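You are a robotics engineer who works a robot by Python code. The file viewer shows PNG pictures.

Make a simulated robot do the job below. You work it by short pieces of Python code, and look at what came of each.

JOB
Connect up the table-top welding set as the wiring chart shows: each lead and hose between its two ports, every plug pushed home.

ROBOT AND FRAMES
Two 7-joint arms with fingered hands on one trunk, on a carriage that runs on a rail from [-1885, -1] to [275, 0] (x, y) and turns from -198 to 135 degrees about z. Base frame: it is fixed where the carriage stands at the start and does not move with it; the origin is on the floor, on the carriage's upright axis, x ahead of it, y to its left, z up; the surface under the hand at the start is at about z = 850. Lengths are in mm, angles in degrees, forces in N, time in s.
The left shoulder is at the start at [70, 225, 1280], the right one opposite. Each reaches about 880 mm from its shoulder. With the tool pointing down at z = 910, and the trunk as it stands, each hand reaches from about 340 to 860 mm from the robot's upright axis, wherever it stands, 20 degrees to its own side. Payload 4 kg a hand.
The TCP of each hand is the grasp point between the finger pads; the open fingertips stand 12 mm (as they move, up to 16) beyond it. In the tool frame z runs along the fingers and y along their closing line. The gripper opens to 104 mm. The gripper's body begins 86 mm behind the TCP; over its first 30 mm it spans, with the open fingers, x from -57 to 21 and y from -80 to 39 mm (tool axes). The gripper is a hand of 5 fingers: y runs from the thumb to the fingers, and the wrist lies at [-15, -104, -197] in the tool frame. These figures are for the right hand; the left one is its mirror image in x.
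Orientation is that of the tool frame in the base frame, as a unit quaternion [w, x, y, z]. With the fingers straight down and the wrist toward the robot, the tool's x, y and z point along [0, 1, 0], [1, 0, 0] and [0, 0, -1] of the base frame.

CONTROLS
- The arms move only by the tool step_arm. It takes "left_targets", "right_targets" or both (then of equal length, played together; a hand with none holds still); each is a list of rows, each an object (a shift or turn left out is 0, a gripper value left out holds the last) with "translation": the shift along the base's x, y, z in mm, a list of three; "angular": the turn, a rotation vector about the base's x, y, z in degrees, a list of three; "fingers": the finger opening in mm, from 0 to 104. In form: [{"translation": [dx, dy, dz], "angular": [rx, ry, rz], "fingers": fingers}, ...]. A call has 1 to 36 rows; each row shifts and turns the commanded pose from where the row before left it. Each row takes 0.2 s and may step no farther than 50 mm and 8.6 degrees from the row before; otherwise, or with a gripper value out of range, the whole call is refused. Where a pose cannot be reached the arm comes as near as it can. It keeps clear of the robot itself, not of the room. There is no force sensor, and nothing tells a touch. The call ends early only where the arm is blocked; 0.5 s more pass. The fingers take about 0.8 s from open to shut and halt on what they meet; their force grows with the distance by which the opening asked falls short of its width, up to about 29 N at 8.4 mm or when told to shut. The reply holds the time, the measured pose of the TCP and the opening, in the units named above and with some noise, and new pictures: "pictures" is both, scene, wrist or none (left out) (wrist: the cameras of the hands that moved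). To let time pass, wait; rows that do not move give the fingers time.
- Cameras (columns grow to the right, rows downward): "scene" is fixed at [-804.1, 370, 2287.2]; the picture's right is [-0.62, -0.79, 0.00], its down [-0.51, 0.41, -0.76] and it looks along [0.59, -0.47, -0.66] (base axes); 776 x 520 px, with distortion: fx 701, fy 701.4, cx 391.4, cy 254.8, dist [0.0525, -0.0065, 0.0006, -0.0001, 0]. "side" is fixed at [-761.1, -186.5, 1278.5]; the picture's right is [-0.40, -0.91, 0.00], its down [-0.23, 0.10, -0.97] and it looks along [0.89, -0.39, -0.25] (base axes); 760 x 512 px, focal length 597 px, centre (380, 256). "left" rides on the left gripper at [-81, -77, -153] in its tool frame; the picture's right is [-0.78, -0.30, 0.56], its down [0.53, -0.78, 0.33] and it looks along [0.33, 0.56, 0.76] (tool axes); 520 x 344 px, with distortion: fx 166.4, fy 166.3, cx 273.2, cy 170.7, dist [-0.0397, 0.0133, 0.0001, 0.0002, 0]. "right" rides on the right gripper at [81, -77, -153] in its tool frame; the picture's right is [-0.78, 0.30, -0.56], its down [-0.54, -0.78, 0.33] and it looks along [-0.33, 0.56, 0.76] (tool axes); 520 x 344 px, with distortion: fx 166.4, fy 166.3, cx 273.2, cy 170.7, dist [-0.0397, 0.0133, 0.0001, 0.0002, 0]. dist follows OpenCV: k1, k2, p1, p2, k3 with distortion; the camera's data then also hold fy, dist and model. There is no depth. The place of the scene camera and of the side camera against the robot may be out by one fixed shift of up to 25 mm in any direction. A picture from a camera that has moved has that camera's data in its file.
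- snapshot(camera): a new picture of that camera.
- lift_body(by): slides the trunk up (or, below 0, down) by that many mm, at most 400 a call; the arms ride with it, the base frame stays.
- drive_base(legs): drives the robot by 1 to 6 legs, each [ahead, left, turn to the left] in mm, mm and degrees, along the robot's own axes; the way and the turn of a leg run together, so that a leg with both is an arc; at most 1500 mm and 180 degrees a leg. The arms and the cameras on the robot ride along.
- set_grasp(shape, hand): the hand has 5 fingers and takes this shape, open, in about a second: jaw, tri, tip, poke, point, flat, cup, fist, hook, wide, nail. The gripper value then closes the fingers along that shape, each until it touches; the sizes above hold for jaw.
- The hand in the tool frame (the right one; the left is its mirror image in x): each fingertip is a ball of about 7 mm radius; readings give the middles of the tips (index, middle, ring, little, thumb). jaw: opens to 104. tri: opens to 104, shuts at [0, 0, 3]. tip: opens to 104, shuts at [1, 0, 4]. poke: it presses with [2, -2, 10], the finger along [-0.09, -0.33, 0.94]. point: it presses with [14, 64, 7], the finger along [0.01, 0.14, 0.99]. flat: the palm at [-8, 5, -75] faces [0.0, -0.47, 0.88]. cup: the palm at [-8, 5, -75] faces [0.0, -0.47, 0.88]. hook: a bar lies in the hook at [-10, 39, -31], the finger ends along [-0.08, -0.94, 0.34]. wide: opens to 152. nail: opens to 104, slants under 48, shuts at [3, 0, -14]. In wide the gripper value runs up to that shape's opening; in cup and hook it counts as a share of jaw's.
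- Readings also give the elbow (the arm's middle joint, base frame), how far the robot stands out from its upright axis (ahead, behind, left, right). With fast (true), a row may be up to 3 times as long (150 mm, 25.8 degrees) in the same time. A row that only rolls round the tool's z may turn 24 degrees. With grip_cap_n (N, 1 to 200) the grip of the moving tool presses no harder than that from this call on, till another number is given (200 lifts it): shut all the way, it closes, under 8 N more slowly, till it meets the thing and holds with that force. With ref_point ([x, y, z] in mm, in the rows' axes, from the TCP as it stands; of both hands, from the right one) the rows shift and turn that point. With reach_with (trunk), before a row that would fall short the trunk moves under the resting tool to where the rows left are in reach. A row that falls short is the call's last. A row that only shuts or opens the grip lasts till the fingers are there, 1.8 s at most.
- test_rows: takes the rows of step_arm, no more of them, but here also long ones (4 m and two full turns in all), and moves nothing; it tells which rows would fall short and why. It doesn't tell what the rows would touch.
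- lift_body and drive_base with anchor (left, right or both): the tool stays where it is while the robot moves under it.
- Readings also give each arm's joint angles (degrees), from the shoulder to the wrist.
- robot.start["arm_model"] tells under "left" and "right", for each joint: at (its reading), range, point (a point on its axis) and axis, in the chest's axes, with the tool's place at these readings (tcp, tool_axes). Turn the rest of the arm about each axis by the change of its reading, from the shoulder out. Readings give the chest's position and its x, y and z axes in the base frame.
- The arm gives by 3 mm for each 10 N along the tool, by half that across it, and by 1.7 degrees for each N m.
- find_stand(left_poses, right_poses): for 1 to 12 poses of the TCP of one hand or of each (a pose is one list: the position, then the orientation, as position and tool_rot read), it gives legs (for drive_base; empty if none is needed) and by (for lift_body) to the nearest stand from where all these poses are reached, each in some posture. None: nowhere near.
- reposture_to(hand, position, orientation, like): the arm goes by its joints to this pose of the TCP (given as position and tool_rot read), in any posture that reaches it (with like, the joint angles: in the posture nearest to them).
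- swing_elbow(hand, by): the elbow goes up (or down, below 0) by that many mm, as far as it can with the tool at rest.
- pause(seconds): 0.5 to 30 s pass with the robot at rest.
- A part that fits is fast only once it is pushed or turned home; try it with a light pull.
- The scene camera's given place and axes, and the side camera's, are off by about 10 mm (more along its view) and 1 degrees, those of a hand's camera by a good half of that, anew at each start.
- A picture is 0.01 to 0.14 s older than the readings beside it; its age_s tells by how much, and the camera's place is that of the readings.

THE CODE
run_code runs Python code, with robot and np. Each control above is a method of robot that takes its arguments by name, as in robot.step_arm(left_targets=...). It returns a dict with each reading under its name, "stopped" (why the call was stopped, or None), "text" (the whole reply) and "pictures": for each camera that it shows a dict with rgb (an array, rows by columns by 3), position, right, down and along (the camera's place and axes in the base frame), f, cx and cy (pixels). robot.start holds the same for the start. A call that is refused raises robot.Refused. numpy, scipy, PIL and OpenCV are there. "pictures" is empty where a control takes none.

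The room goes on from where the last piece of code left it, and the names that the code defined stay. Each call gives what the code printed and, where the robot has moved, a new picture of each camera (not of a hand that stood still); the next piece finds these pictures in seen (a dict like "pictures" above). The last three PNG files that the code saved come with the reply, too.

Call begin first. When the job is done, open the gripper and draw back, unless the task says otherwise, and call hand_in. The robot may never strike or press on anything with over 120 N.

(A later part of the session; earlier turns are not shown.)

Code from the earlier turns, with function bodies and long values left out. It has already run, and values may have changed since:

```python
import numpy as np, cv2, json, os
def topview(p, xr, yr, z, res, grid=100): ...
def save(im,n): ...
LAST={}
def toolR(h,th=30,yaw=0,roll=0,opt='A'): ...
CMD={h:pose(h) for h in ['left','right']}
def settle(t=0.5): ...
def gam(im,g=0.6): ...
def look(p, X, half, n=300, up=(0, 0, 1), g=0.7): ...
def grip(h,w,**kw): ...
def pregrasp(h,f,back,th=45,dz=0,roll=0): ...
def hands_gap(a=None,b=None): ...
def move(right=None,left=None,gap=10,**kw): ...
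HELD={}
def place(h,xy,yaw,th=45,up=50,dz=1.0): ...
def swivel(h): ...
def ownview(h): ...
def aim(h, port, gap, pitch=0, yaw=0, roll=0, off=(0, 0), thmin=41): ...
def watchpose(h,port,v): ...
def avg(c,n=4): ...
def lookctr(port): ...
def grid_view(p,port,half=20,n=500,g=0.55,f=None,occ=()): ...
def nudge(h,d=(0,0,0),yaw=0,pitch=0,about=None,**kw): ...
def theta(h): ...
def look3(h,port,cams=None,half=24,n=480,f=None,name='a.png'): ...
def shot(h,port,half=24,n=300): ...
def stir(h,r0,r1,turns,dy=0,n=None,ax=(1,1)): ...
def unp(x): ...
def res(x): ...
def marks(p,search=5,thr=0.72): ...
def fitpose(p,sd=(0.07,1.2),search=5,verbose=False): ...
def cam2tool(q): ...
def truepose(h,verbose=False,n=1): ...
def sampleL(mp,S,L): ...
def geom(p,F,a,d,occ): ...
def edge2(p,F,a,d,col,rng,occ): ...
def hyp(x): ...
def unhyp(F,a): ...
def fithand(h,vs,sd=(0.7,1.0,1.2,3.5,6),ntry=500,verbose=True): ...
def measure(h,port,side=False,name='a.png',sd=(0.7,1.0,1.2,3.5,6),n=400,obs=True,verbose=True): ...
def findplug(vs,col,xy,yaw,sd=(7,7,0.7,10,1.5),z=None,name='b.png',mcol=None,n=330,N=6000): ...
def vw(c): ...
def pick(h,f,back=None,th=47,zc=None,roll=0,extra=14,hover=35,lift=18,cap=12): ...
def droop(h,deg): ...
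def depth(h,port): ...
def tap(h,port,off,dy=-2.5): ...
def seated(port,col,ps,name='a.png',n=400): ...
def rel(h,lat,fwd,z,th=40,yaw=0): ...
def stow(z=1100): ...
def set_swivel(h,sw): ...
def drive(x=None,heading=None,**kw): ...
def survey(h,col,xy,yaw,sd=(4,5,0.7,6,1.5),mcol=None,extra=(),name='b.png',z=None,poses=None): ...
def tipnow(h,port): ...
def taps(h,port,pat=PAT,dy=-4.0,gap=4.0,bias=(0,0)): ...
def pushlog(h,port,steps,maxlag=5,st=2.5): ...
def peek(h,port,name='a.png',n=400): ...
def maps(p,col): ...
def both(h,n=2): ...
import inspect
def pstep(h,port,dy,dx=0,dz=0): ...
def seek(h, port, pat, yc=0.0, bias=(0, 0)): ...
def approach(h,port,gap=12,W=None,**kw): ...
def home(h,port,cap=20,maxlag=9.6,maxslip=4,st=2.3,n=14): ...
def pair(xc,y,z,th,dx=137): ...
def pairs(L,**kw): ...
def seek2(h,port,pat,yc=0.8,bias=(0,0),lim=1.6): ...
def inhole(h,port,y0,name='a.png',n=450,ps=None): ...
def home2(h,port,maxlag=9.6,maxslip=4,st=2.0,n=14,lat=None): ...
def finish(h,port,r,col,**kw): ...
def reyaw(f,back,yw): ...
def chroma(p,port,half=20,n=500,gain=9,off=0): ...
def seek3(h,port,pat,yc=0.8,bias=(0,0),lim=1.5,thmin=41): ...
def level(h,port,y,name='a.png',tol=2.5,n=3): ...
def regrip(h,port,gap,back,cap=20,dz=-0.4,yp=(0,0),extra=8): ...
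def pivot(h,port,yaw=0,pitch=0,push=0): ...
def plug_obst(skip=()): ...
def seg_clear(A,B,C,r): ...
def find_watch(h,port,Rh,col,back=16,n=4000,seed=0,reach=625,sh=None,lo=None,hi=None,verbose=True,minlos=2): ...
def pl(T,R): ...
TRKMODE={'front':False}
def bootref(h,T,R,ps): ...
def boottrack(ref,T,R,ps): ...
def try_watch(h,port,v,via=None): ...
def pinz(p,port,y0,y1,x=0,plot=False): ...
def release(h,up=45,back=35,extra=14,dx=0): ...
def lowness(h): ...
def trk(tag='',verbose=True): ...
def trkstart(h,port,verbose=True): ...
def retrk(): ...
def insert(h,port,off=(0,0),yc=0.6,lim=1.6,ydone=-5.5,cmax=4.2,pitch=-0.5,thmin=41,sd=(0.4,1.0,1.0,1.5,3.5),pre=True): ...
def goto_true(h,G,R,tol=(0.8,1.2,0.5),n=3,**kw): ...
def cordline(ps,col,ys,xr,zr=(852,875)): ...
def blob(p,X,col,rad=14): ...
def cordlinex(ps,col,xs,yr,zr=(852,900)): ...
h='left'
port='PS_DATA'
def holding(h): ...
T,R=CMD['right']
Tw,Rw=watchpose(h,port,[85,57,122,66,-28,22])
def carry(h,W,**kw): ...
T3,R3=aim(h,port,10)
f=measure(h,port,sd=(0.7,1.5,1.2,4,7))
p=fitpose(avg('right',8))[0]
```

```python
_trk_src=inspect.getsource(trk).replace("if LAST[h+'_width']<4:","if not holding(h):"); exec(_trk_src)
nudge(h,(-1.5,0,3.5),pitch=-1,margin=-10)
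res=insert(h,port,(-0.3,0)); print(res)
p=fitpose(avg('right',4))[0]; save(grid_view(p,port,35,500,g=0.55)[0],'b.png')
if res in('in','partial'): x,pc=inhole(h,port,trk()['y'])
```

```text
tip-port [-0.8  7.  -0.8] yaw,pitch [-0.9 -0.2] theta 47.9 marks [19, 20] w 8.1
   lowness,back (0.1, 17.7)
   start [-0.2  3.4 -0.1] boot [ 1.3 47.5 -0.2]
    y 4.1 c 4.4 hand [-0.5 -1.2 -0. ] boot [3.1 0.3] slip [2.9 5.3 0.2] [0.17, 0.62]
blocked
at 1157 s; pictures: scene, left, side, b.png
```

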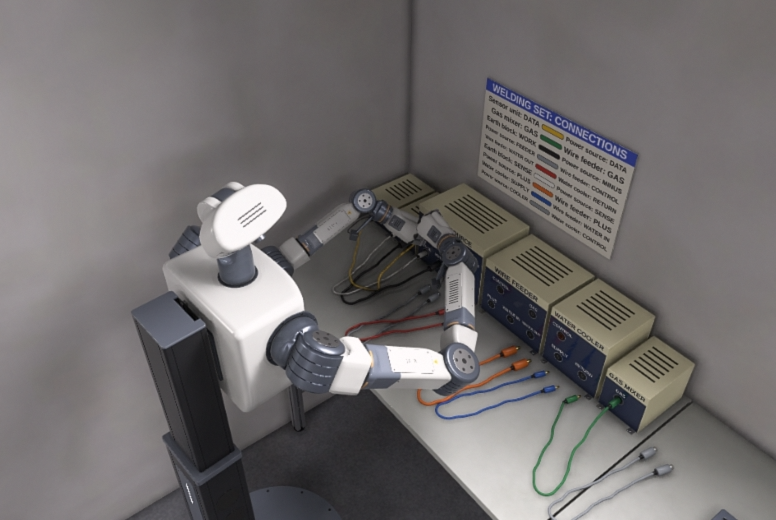

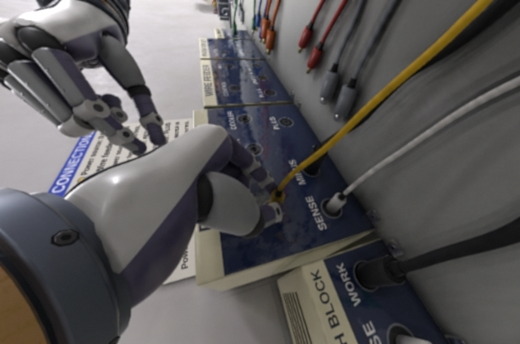

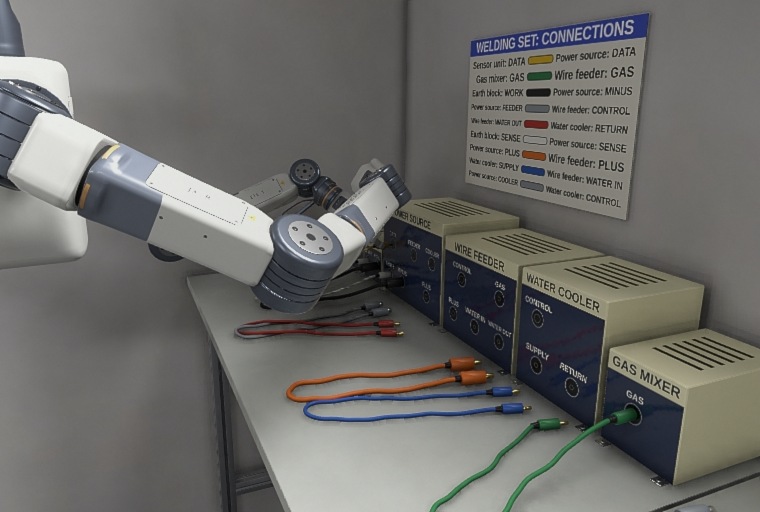

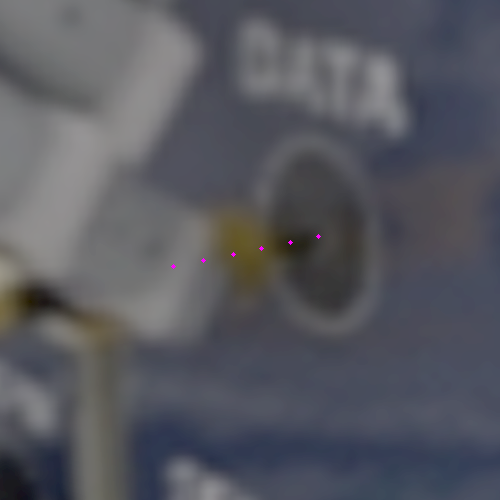

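```python
TRKMODE['front']=True
nudge(h,(0,3,0),margin=-10)
res=insert(h,port,(-0.3,0)); print(res)
p=fitpose(avg('right',4))[0]; save(grid_view(p,port,35,500,g=0.55)[0],'b.png')
if res in('in','partial'): x,pc=inhole(h,port,trk()['y'])
```

```text
tip-port [-0.1  3.6 -1. ] yaw,pitch [-1. -0.] theta 47.9 marks [19, 20] w 8.1
   lowness,back (-0.1, 18.3)
   start [-0.6  2.8  0. ] boot [ 0.1 45.  -0. ]
    y -1.0 c -0.7 hand [-1.  -1.   0.5] boot [-0.4  0.7] slip [-0.1  0.   0.2] [0.08, 0.22]
    y -1.8 c -0.3 hand [-0.9 -1.8  0.7] boot [-0.4  0.6] slip [-0.2 -0.  -0. ] [0.1, 0.22]
    y -2.8 c -0.1 hand [-0.8 -2.7  0.8] boot [-0.5  0.5] slip [-0.4 -0.2 -0.2] [0.13, 0.24]
    y -3.0 c 0.9 hand [-0.9 -3.   0.4] boot [-0.4  0.2] slip [-0.3 -0.  -0.2] [0.17, 0.29]
    y -5.4 c -0.3 hand [-0.5 -5.2  0.1] boot [ 0.2 -0.4] slip [-0.1 -0.3 -0.5] [0.2, 0.3]
    y -6.2 c 0.1 hand [-0.3 -5.8  0.8] boot [0.2 0.4] slip [-0.3 -0.3 -0.4] [0.2, 0.34]
in
 hand [-0.3 -5.8  0.8] plug y -6.2 boot [0.2 0.4] lag [-0.8  0.8  1.5] slip [-0.2 -0.4 -0.4] [0.21, 0.31] w 8.4
gap 6.5 yaw -0.7 pitch 0.1 pinch rel port [ 0.2 25.6  0.3] pinch back 19.1 pinch-axis [-0.1  0.   0.3]
at 1165 s; pictures: scene, left, side, b.png, a.png
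```

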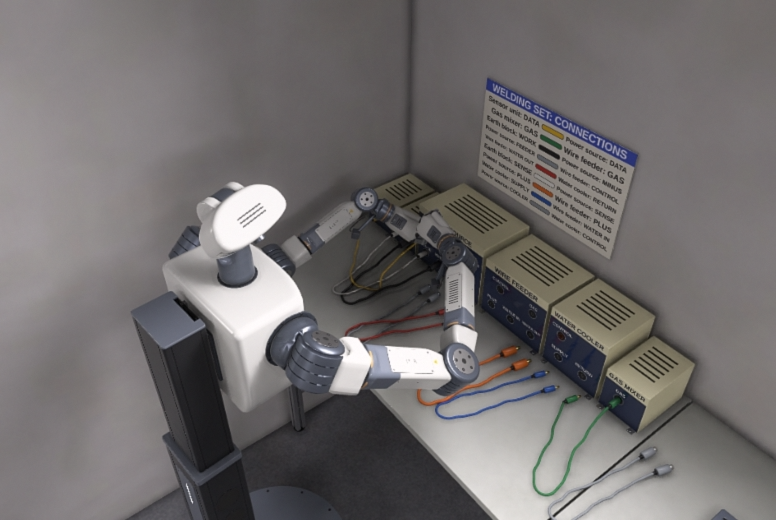

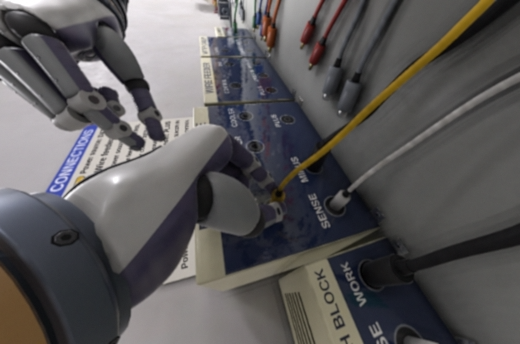

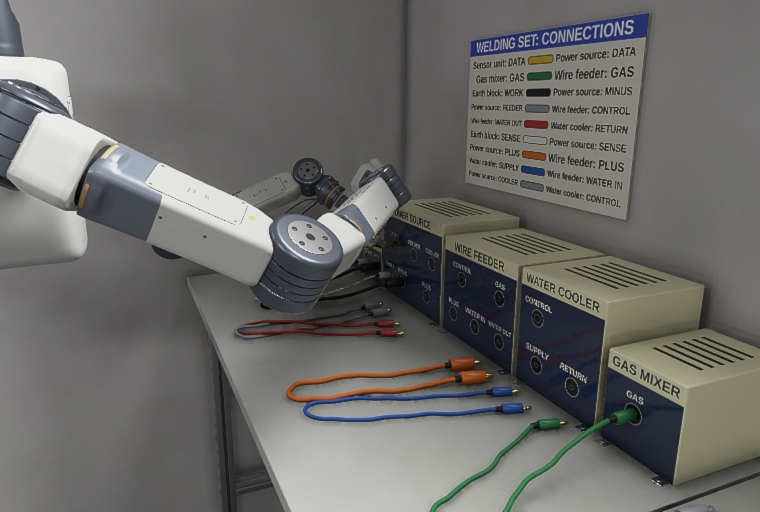

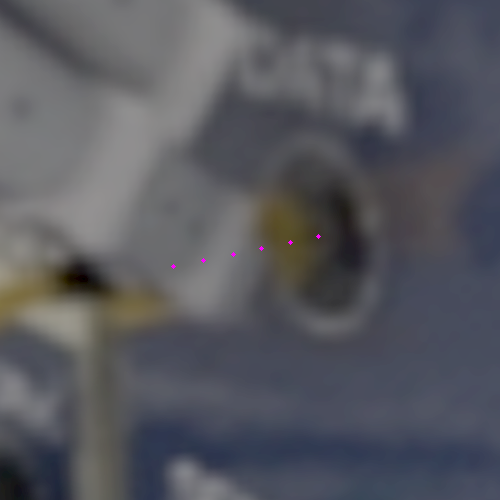

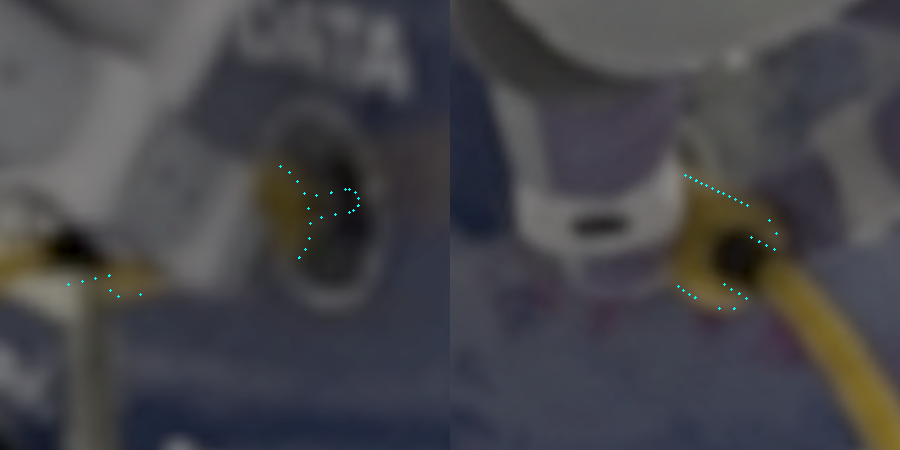

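```python
retrk(); grip(h,0,grip_cap_n=20); settle()
r=home2(h,port,maxlag=8.3,maxslip=3.5,st=1.8,lat=(-0.3,1.0))
```

```text
0 hand [-1.  -6.8  0.7] plug y -6.9 boot [-0.8  0.2] lag [-1.5  1.6  1.2] slip [-0.4  0.3 -0.2] [0.13, 0.2] w 8.1
1 hand [-0.5 -7.7  1. ] plug y -7.6 boot [-0.1 -0.1] lag [-1.5  2.5  1.3] slip [-0.1  0.5 -0.8] [0.25, 0.2] w 7.1
2 hand [-0.7 -8.6  1.4] plug y -8.4 boot [-0.5  0.2] lag [-1.9  3.4  1.7] slip [-0.3  0.5 -0.9] [0.25, 0.21] w 7.1
3 hand [-0.8 -9.5  1.3] plug y -9.2 boot [-0.5  0.1] lag [-2.2  4.3  2. ] slip [-0.3  0.7 -1. ] [0.32, 0.34] w 7.5
4 hand [ -0.3 -13.1   0.9] plug y -13.1 boot [-0.2 -0.2] lag [-2.   2.5  1.7] slip [-0.4  0.4 -0.8] [0.23, 0.37] w 7.6
5 hand [ -0.3 -13.6   1.2] plug y -13.4 boot [-0.2  0.2] lag [-2.1  3.8  2. ] slip [-0.4  0.6 -0.7] [0.28, 0.42] w 7.6
6 hand [ -0.5 -14.    1.2] plug y -13.4 boot [-0.4  0.1] lag [-2.2  5.2  2.2] slip [-0.5  1.  -0.9] [0.36, 0.4] w 7.1
7 hand [ -0.6 -14.2   1.3] plug y -13.8 boot [-0.7  0.1] lag [-2.5  6.8  2.4] slip [-0.6  0.7 -0.9] [0.33, 0.41] w 7.1
8 hand [ -0.6 -15.2   1.6] plug y -14.1 boot [-0.7  0.1] lag [-2.6  7.6  3. ] slip [-0.7  1.5 -1.3] [0.39, 0.46] w 7.4
9 hand [ -0.5 -15.8   1.9] plug y -14.6 boot [-1.1  0. ] lag [-2.6  8.8  3.6] slip [-1.2  1.6 -1.6] [0.46, 0.53] w 7.4
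theta 47.6 [(np.float64(11.6), 'lilk', 'box'), (np.float64(15.5), 'ringk', 'box')]
at 1177 s; pictures: scene, left, side, b.png
```

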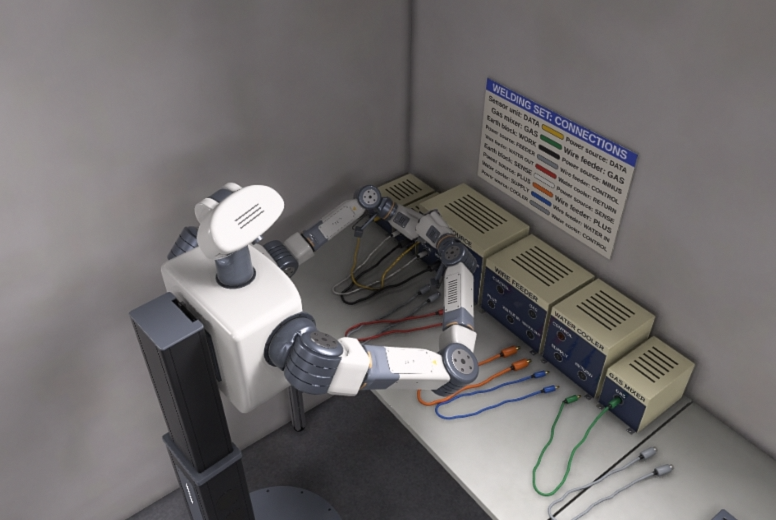

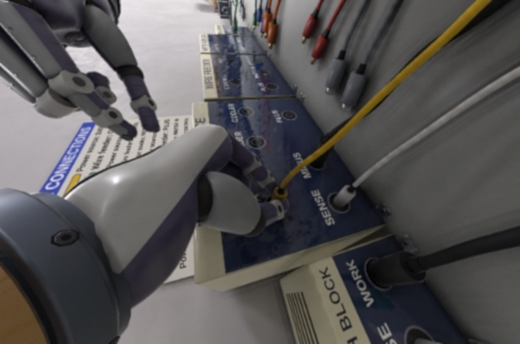

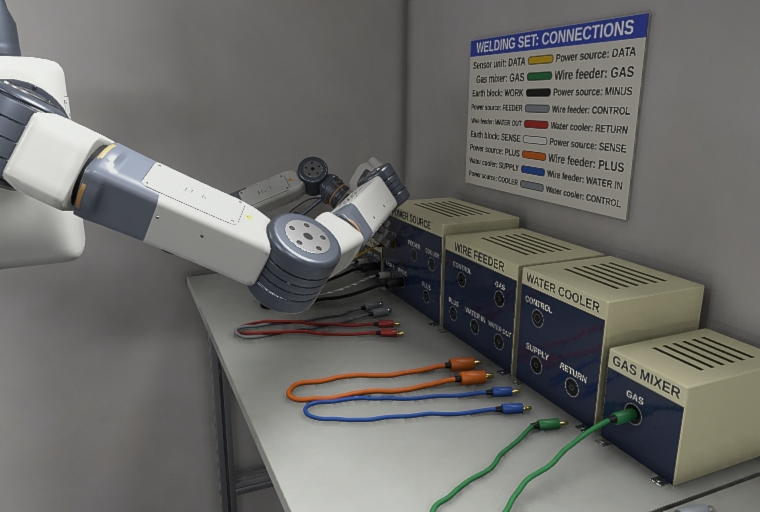

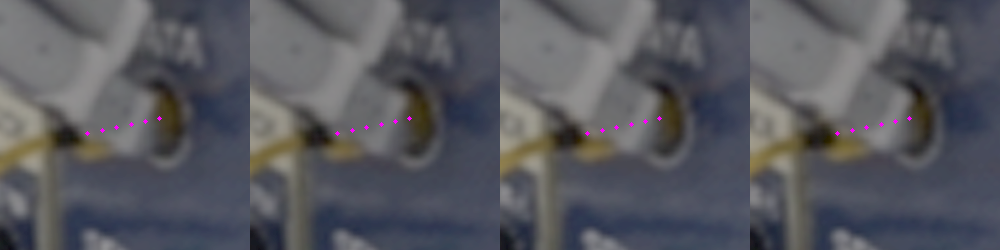

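```python
move(right=(CMD['right'][0]+[-15,0,0],None),quiet=True)
finish(h,port,r,'yellow',up=35,dx=10)
move(right=[(np.array([280,-650,1060.]),toolR('right',55,15,-10)),(np.array([150,-560,1060.]),toolR('right',20,0))],left=[(np.array([450,-660,1050.]),toolR('left',45)),(np.array([370,-570,1060.]),toolR('left',20))],quiet=True,step=25); settle()
print(swivel('left'),swivel('right'))
save(np.vstack([gam(topview(vw(c),(-150,520),(-770,-330),856,0.75,50),0.75) for c in ('left','right')]),'b.png')
```

```text
PS_DATA yellow gap -0.3 yaw,pitch [ 1.3 -1.5]
(24, 237, 466) (87, 254, 422)
at 1186 s; pictures: scene, right, left, side, a.png, b.png
```

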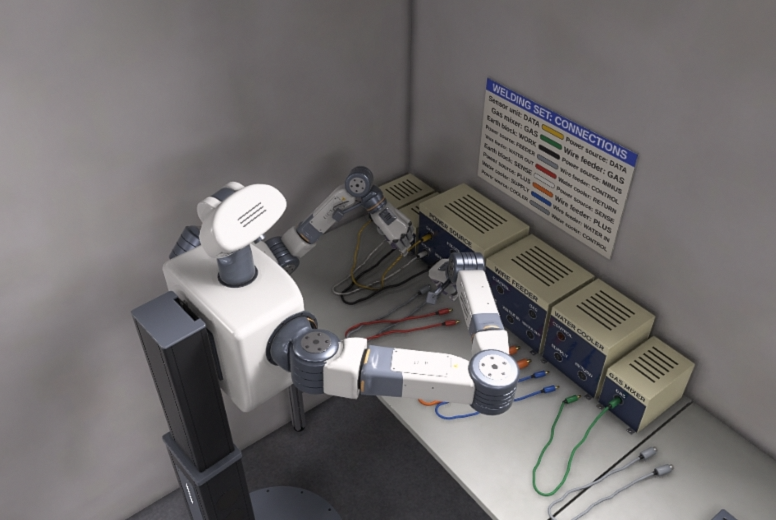

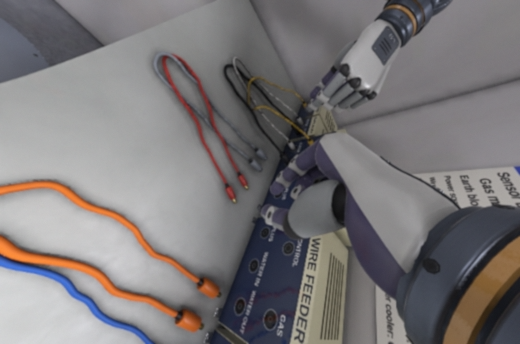

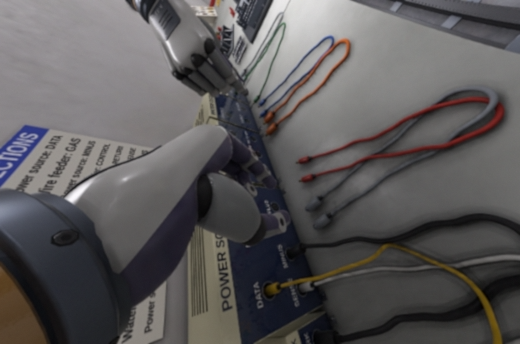

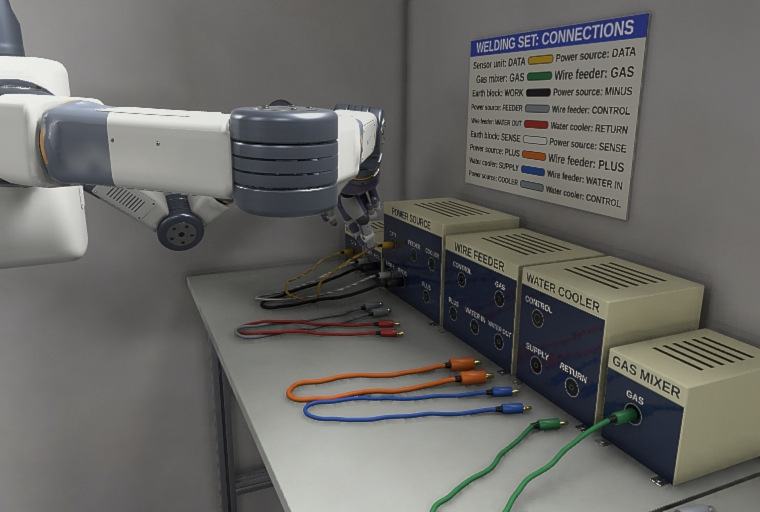

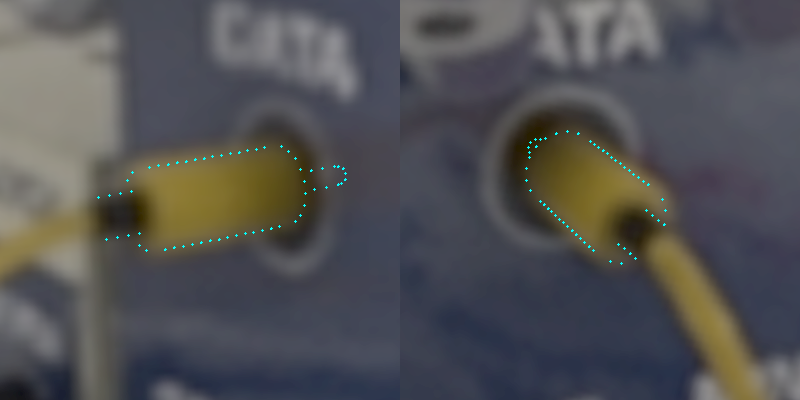

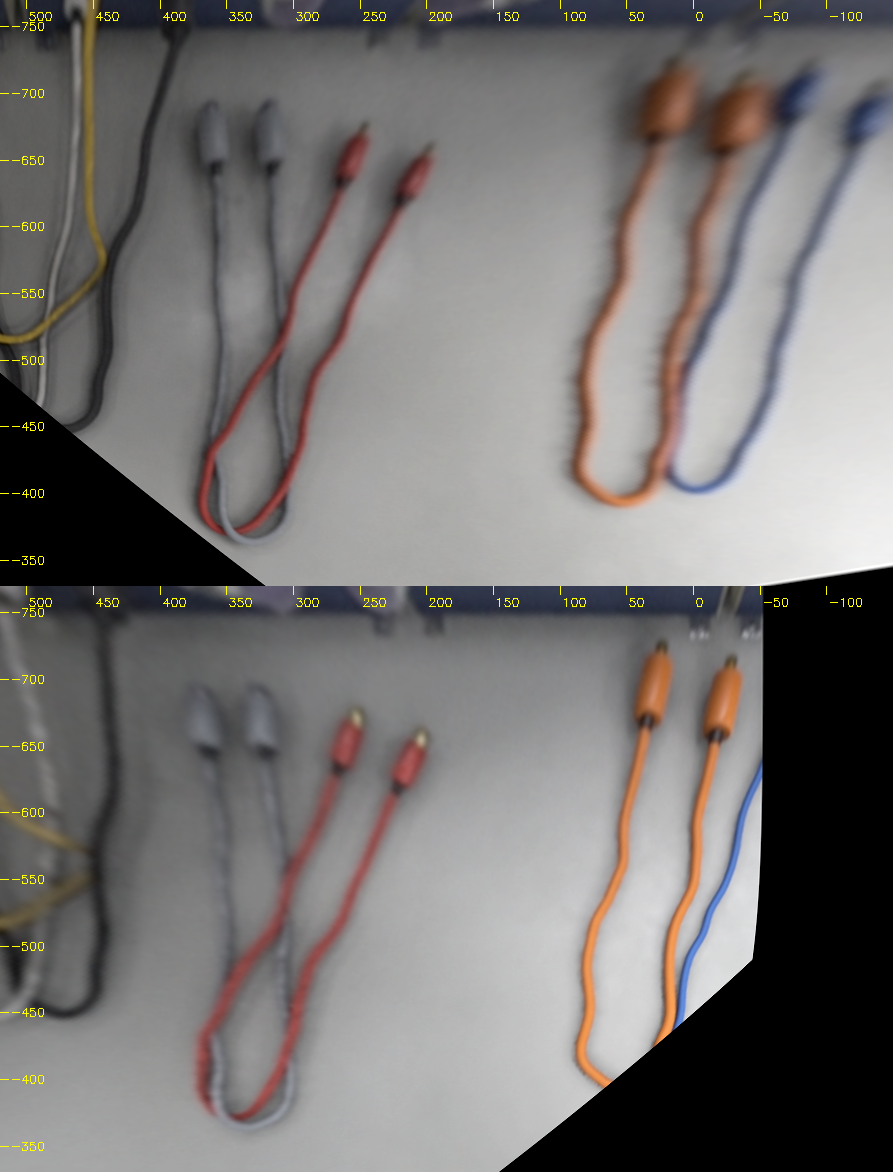

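```python
set_swivel('right',55)
move(left=(np.array([280,-500,930.]),toolR('left',22,0)),right=(np.array([100,-560,1040.]),toolR('right',25,0)),quiet=True,step=25); settle()
pa=vw('left'); print(pa['position'])
save(np.hstack([gam(topview(pa,(270,400),(-550,-340),858,0.3,20),0.75),cv2.resize(look(vw('side'),np.array([335,-420,858.]),75,500,g=0.7)[0],(700,700))]),'a.png')
```

```text
right swivel (56, 256, 420) [-177.1, -323.6, 1105.2]
[ 356.  -381.2 1033.4]
at 1191 s; pictures: scene, right, left, side, a.png
```

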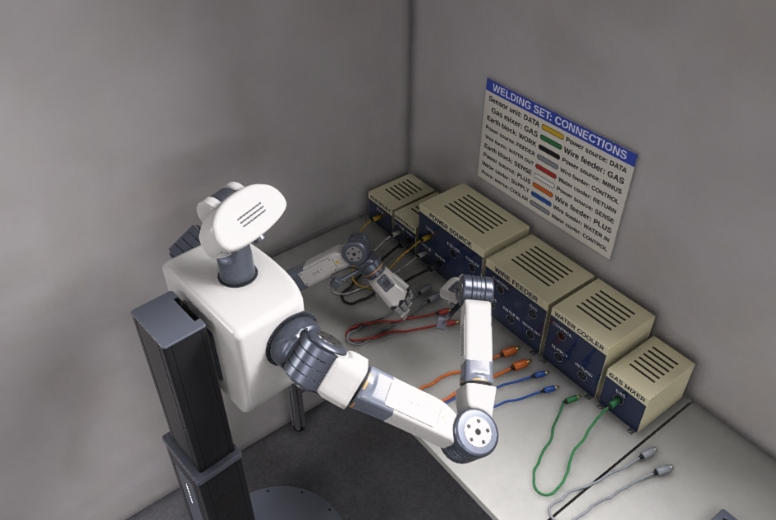

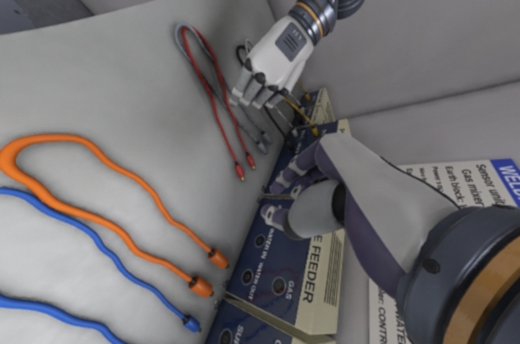

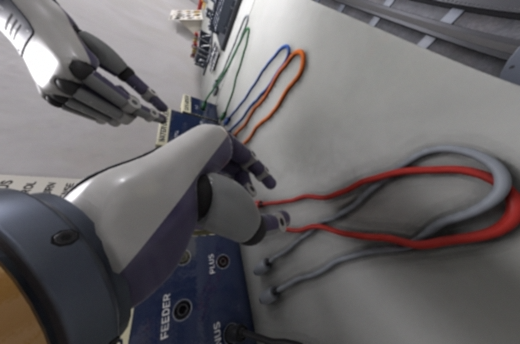

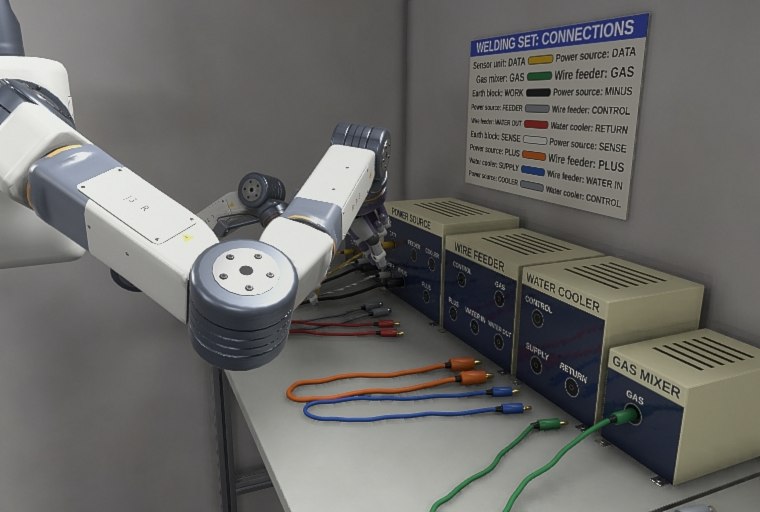

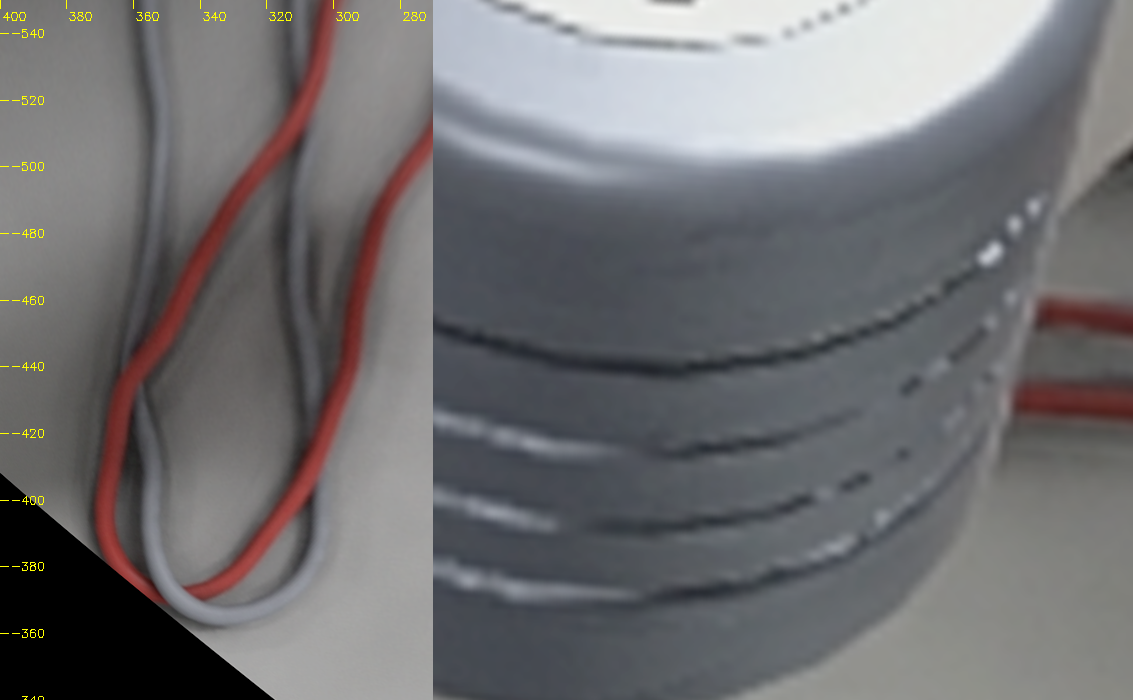

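```python
TRKMODE['front']=False
move(right=(np.array([90,-650,950.]),toolR('right',40,0)),left=(np.array([300,-600,960.]),toolR('left',28,-8)),quiet=True,step=25); settle(); v1=vw('left')
fRL=survey('left','red',(254,-661),-20,extra=('right',),poses=[((0,0,45),45,-20)])
vs=[v1]+LAST['vs']
fRL=findplug(vs,'red',fRL['F'][:2],fRL['yp'][0],sd=(2,2,0.6,3,1))
fGL=findplug(vs,'grey',(363,-680),4,sd=(3,4,0.6,4,1),mcol='greyt',name='a.png')
fGR=findplug(vs,'grey',(321,-680),4,sd=(3,4,0.6,4,1),mcol='greyt',name='c.png')
```

```text
red F [ 253.5 -661.3  859. ] yp [-21.2  -0.2] n [47, 59] score 63
red F [ 253.4 -661.1  858.9] yp [-21.5  -0.4] n [55, 48, 59] score 93
grey F [ 363.6 -681.3  860.7] yp [ 5.4 -0.1] n [37, 27, 19] score 31
grey F [ 320.6 -681.2  861. ] yp [3.8 0. ] n [36, 34, 23] score 37
at 1194 s; pictures: scene, right, left, side, b.png, a.png, c.png
```

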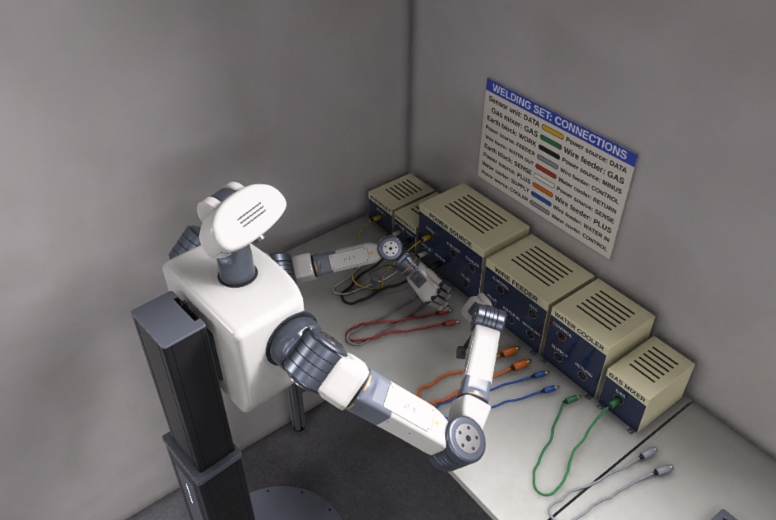

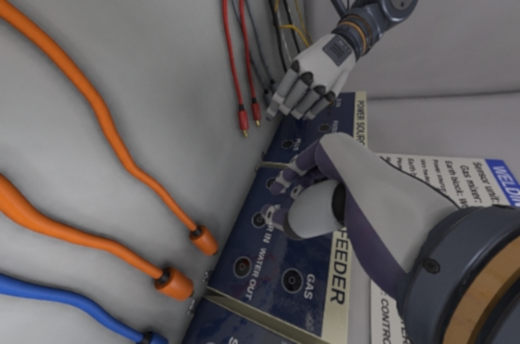

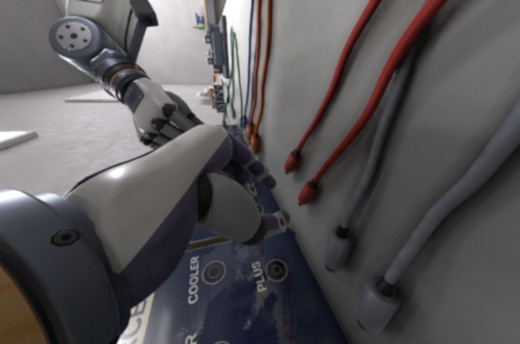

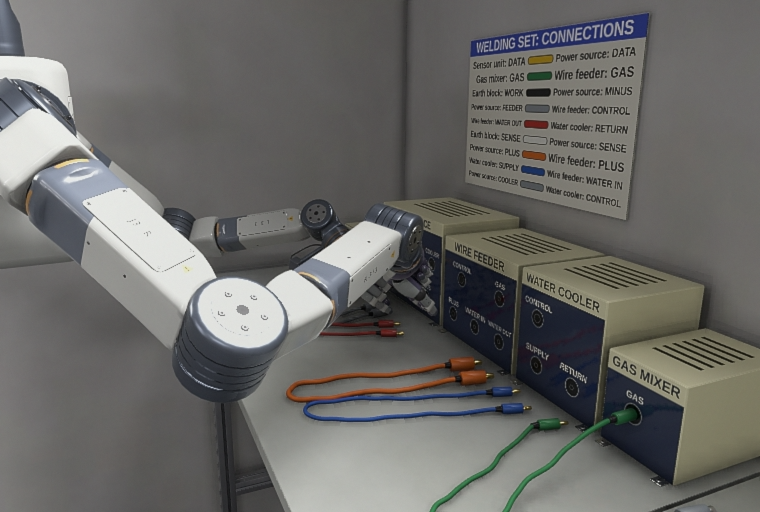

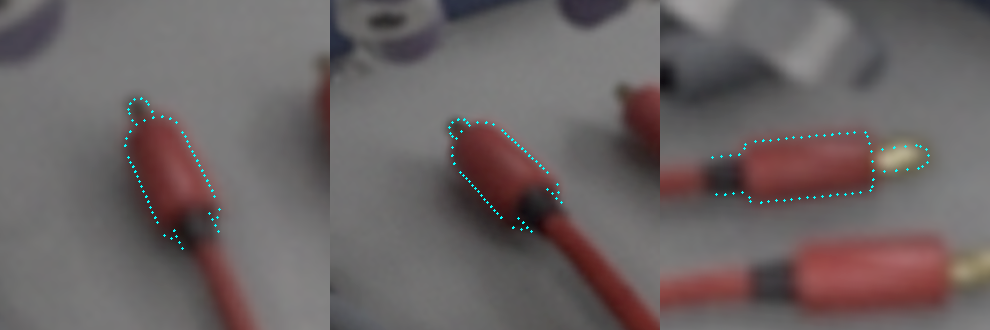

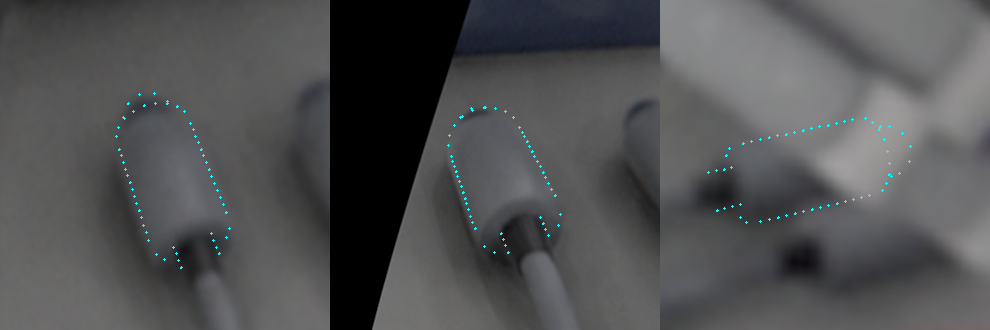

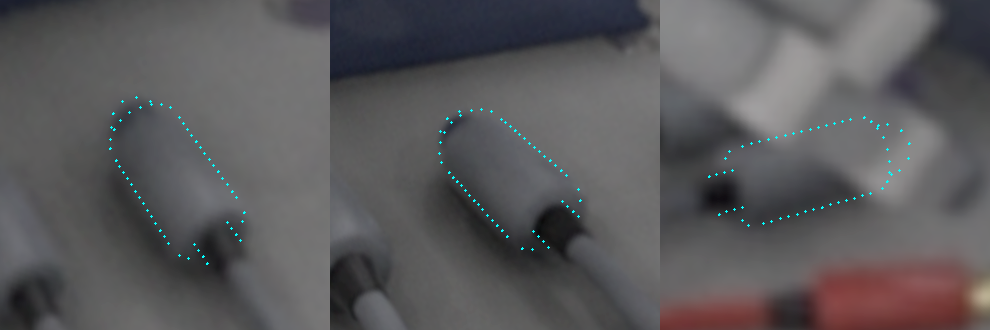

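```python
exec(inspect.getsource(pick).replace("if LAST[h+'_width']<4:","if not holding(h):"))
pick('left',fRL,back=16.5,cap=12,lift=20,th=45,zc=858.4,extra=13)
carry('left',[(np.array([275,-635,930.]),toolR('left',47,-15)),(np.array([370,-615,985.]),toolR('left',52,5)),(np.array([440,-590,1000.]),toolR('left',54,20)),(np.array([500,-560,1000.]),toolR('left',54,32))],step=15,ast=5); settle()
print(LAST['left_elbow'],LAST['left_width'])
move(right=(np.array([300,-620,950.]),toolR('right',30,5)),quiet=True,step=25); settle()
save(gam(topview(vw('right'),(180,520),(-770,-340),856,0.6,50),0.75),'a.png')
```

```text
left pick err [ 0.1 -0.8 -0.7] w 6.6 [-1.1, 9.4, 4.7] [-0.3, -15.5, 2.1]
[639.6, -134.6, 964.9] 6.7
at 1211 s; pictures: scene, right, left, side, a.png
```

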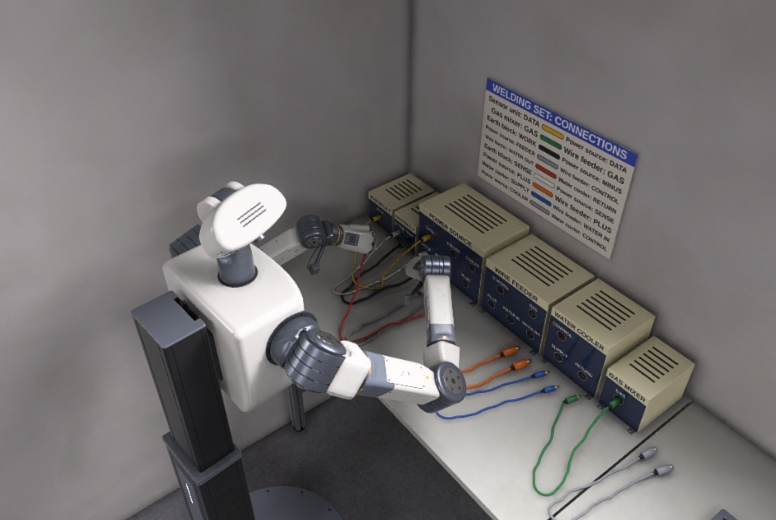

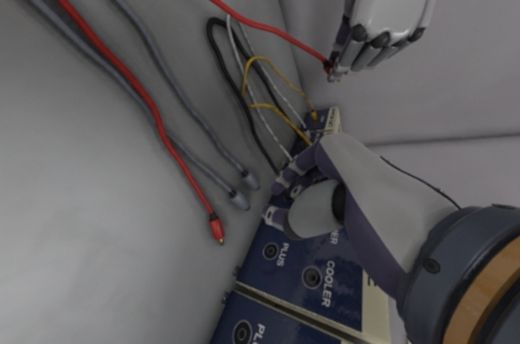

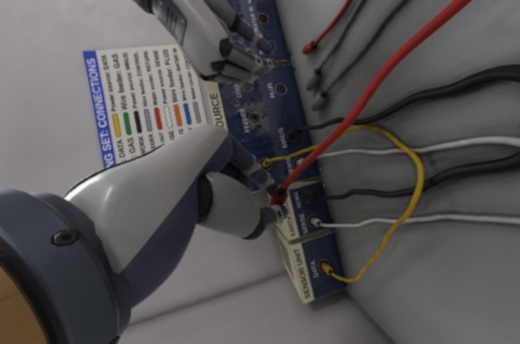

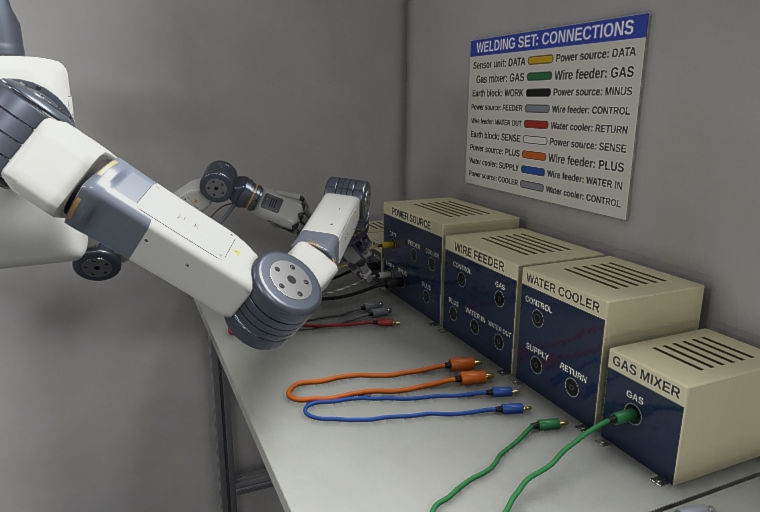

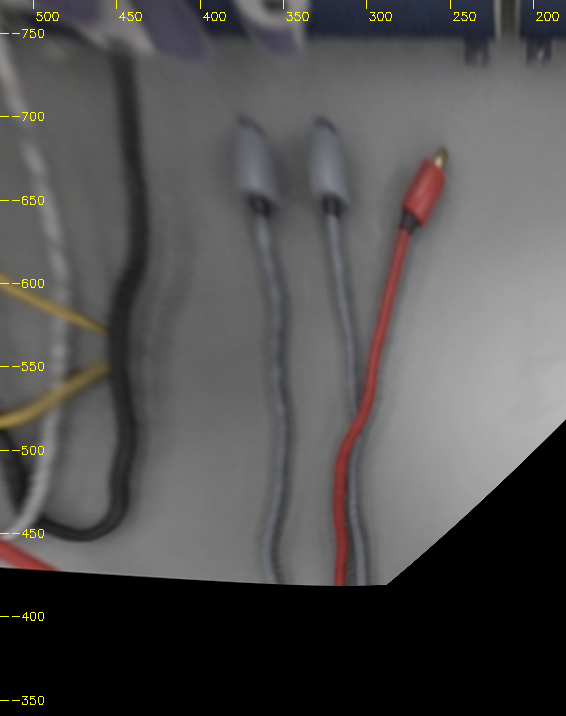

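```python
v1=vw('right')
T,R=pregrasp('right',fGL,20,42); move(right=(T+[0,0,42],R),quiet=True,step=20); settle()
fGL=findplug([v1,vw('right'),vs[0]],'grey',(363.6,-681),5,sd=(2,3,0.5,3,1),mcol='greyt')
pick('right',fGL,back=20,cap=13,lift=22,th=42,zc=860.3,extra=11)
carry('right',[(np.array([355,-645,935.]),toolR('right',45,2)),(np.array([270,-610,975.]),toolR('right',50,-15)),(np.array([200,-580,990.]),toolR('right',52,-28)),(np.array([140,-545,990.]),toolR('right',52,-38))],step=15,ast=5); settle()
print(LAST['right_width'],LAST['left_width'])
```

```text
grey F [ 363.8 -680.4  861. ] yp [5.9 0.1] n [45, 48, 36] score 50
right pick err [ 1.2 -0.3  0.3] w 13.0 [1.4, 12.5, 4.4] [0.2, -15.2, 2.9]
12.6 6.9
at 1226 s; pictures: scene, right, side, b.png
```

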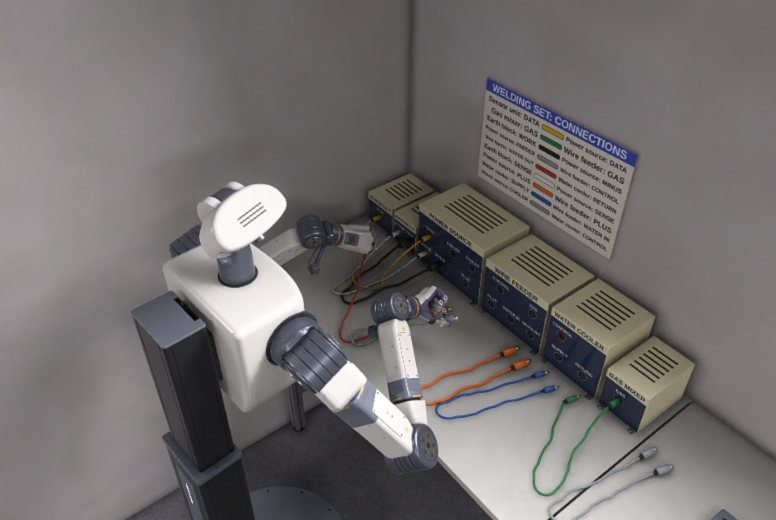

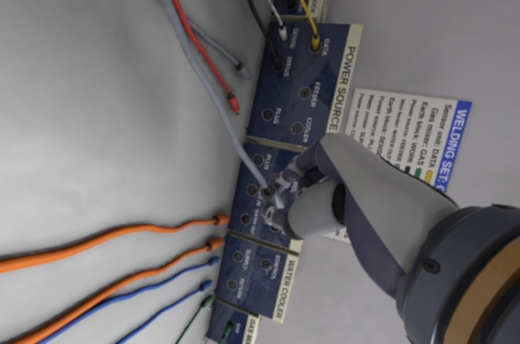

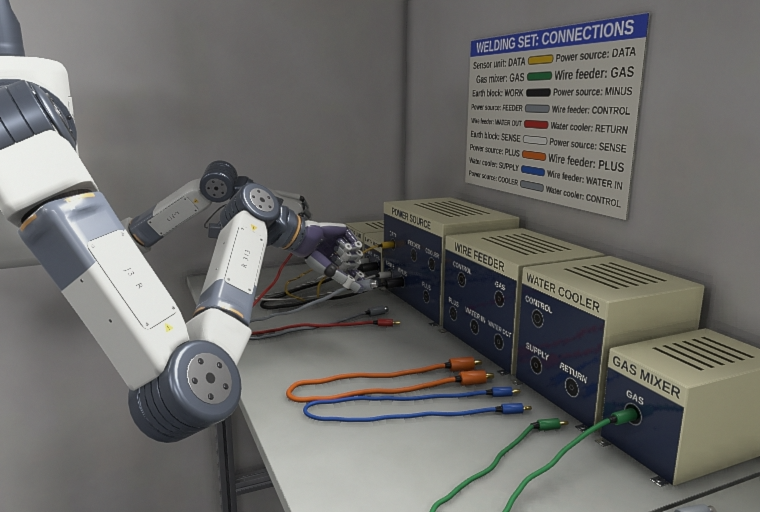

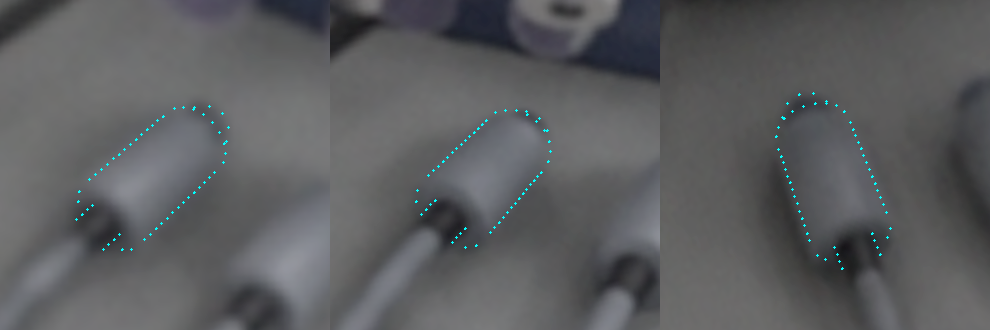

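```python
carry('left',[(np.array([440,-590,1000.]),toolR('left',54,20)),(np.array([370,-615,985.]),toolR('left',52,5)),(np.array([290,-635,940.]),toolR('left',48,-10)),(np.array([272,-640,900.]),toolR('left',46,-15))],step=15,ast=5); settle()
print(hands_gap())
save(np.hstack([gam(topview(vw(c),(130,430),(-770,-340),858,0.6,50),0.75) for c in ('left','right')]),'a.png')
```

```text
(np.float64(48.3), 'prox', 'back')
at 1232 s; pictures: scene, left, side, a.png
```

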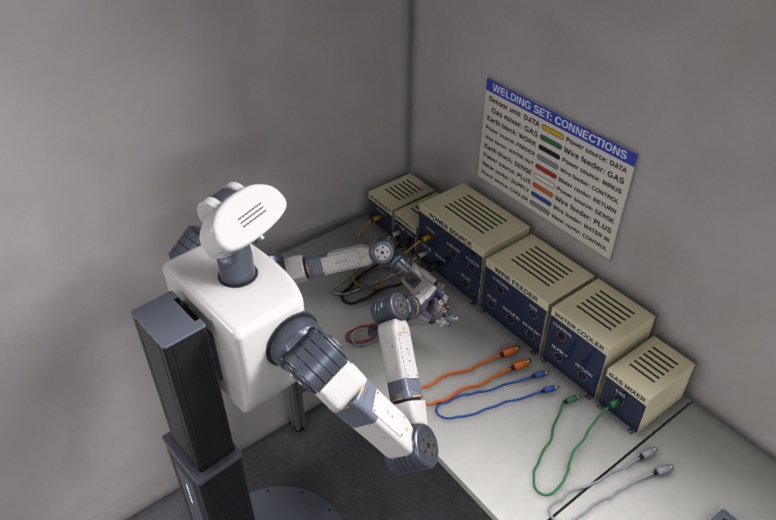

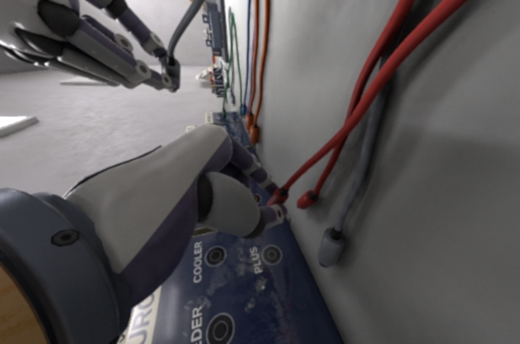

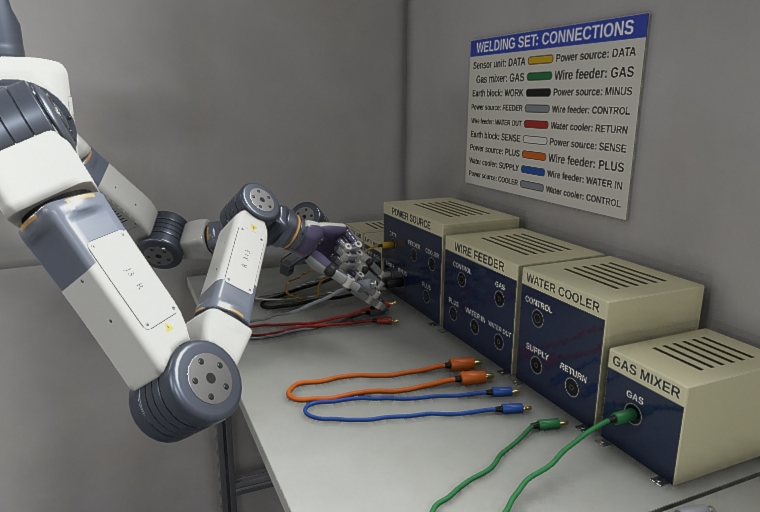

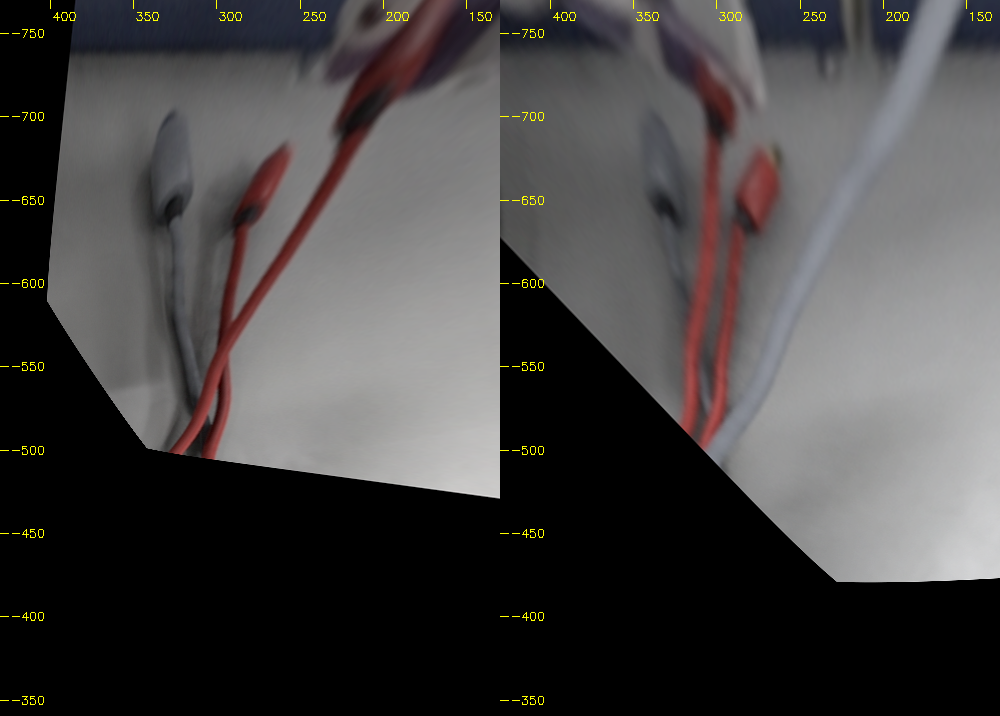

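```python
carry('left',[(np.array([310,-635,935.]),toolR('left',48,-8)),(np.array([405,-615,965.]),toolR('left',50,8))],step=15,ast=5)
carry('right',[(np.array([135,-575,930.]),toolR('right',46,-35))],step=15,ast=5)
f=place('right',(128,-600),-33,th=42,up=50,dz=1.0); print(f['F'])
move(right=(np.array([215,-610,950.]),toolR('right',28,-10)),quiet=True,step=20); settle()
v1=vw('right'); save(np.hstack([gam(topview(p_,(60,430),(-770,-340),858,0.7,50),0.75) for p_ in (v1,vw('left'))]),'a.png')
f=measure('left','PS_MINUS',sd=(0.7,1.5,1.2,4,7),obs=False,name=None); print(lowness('left'))
```

```text
[ 115.5 -616.1  862.4]
left prior [ 1.  -1.2 15.8  0.  -0.2] fit [ 1.2 -3.5 15.2 -1.  10.9] n [22]
tip-port [15.4 99.7 69.6] yaw,pitch [ 7.  15.9] theta 49.5 marks [15] w 8.2
(-0.0, 15.2)
at 1247 s; pictures: scene, right, left, side, a.png
```

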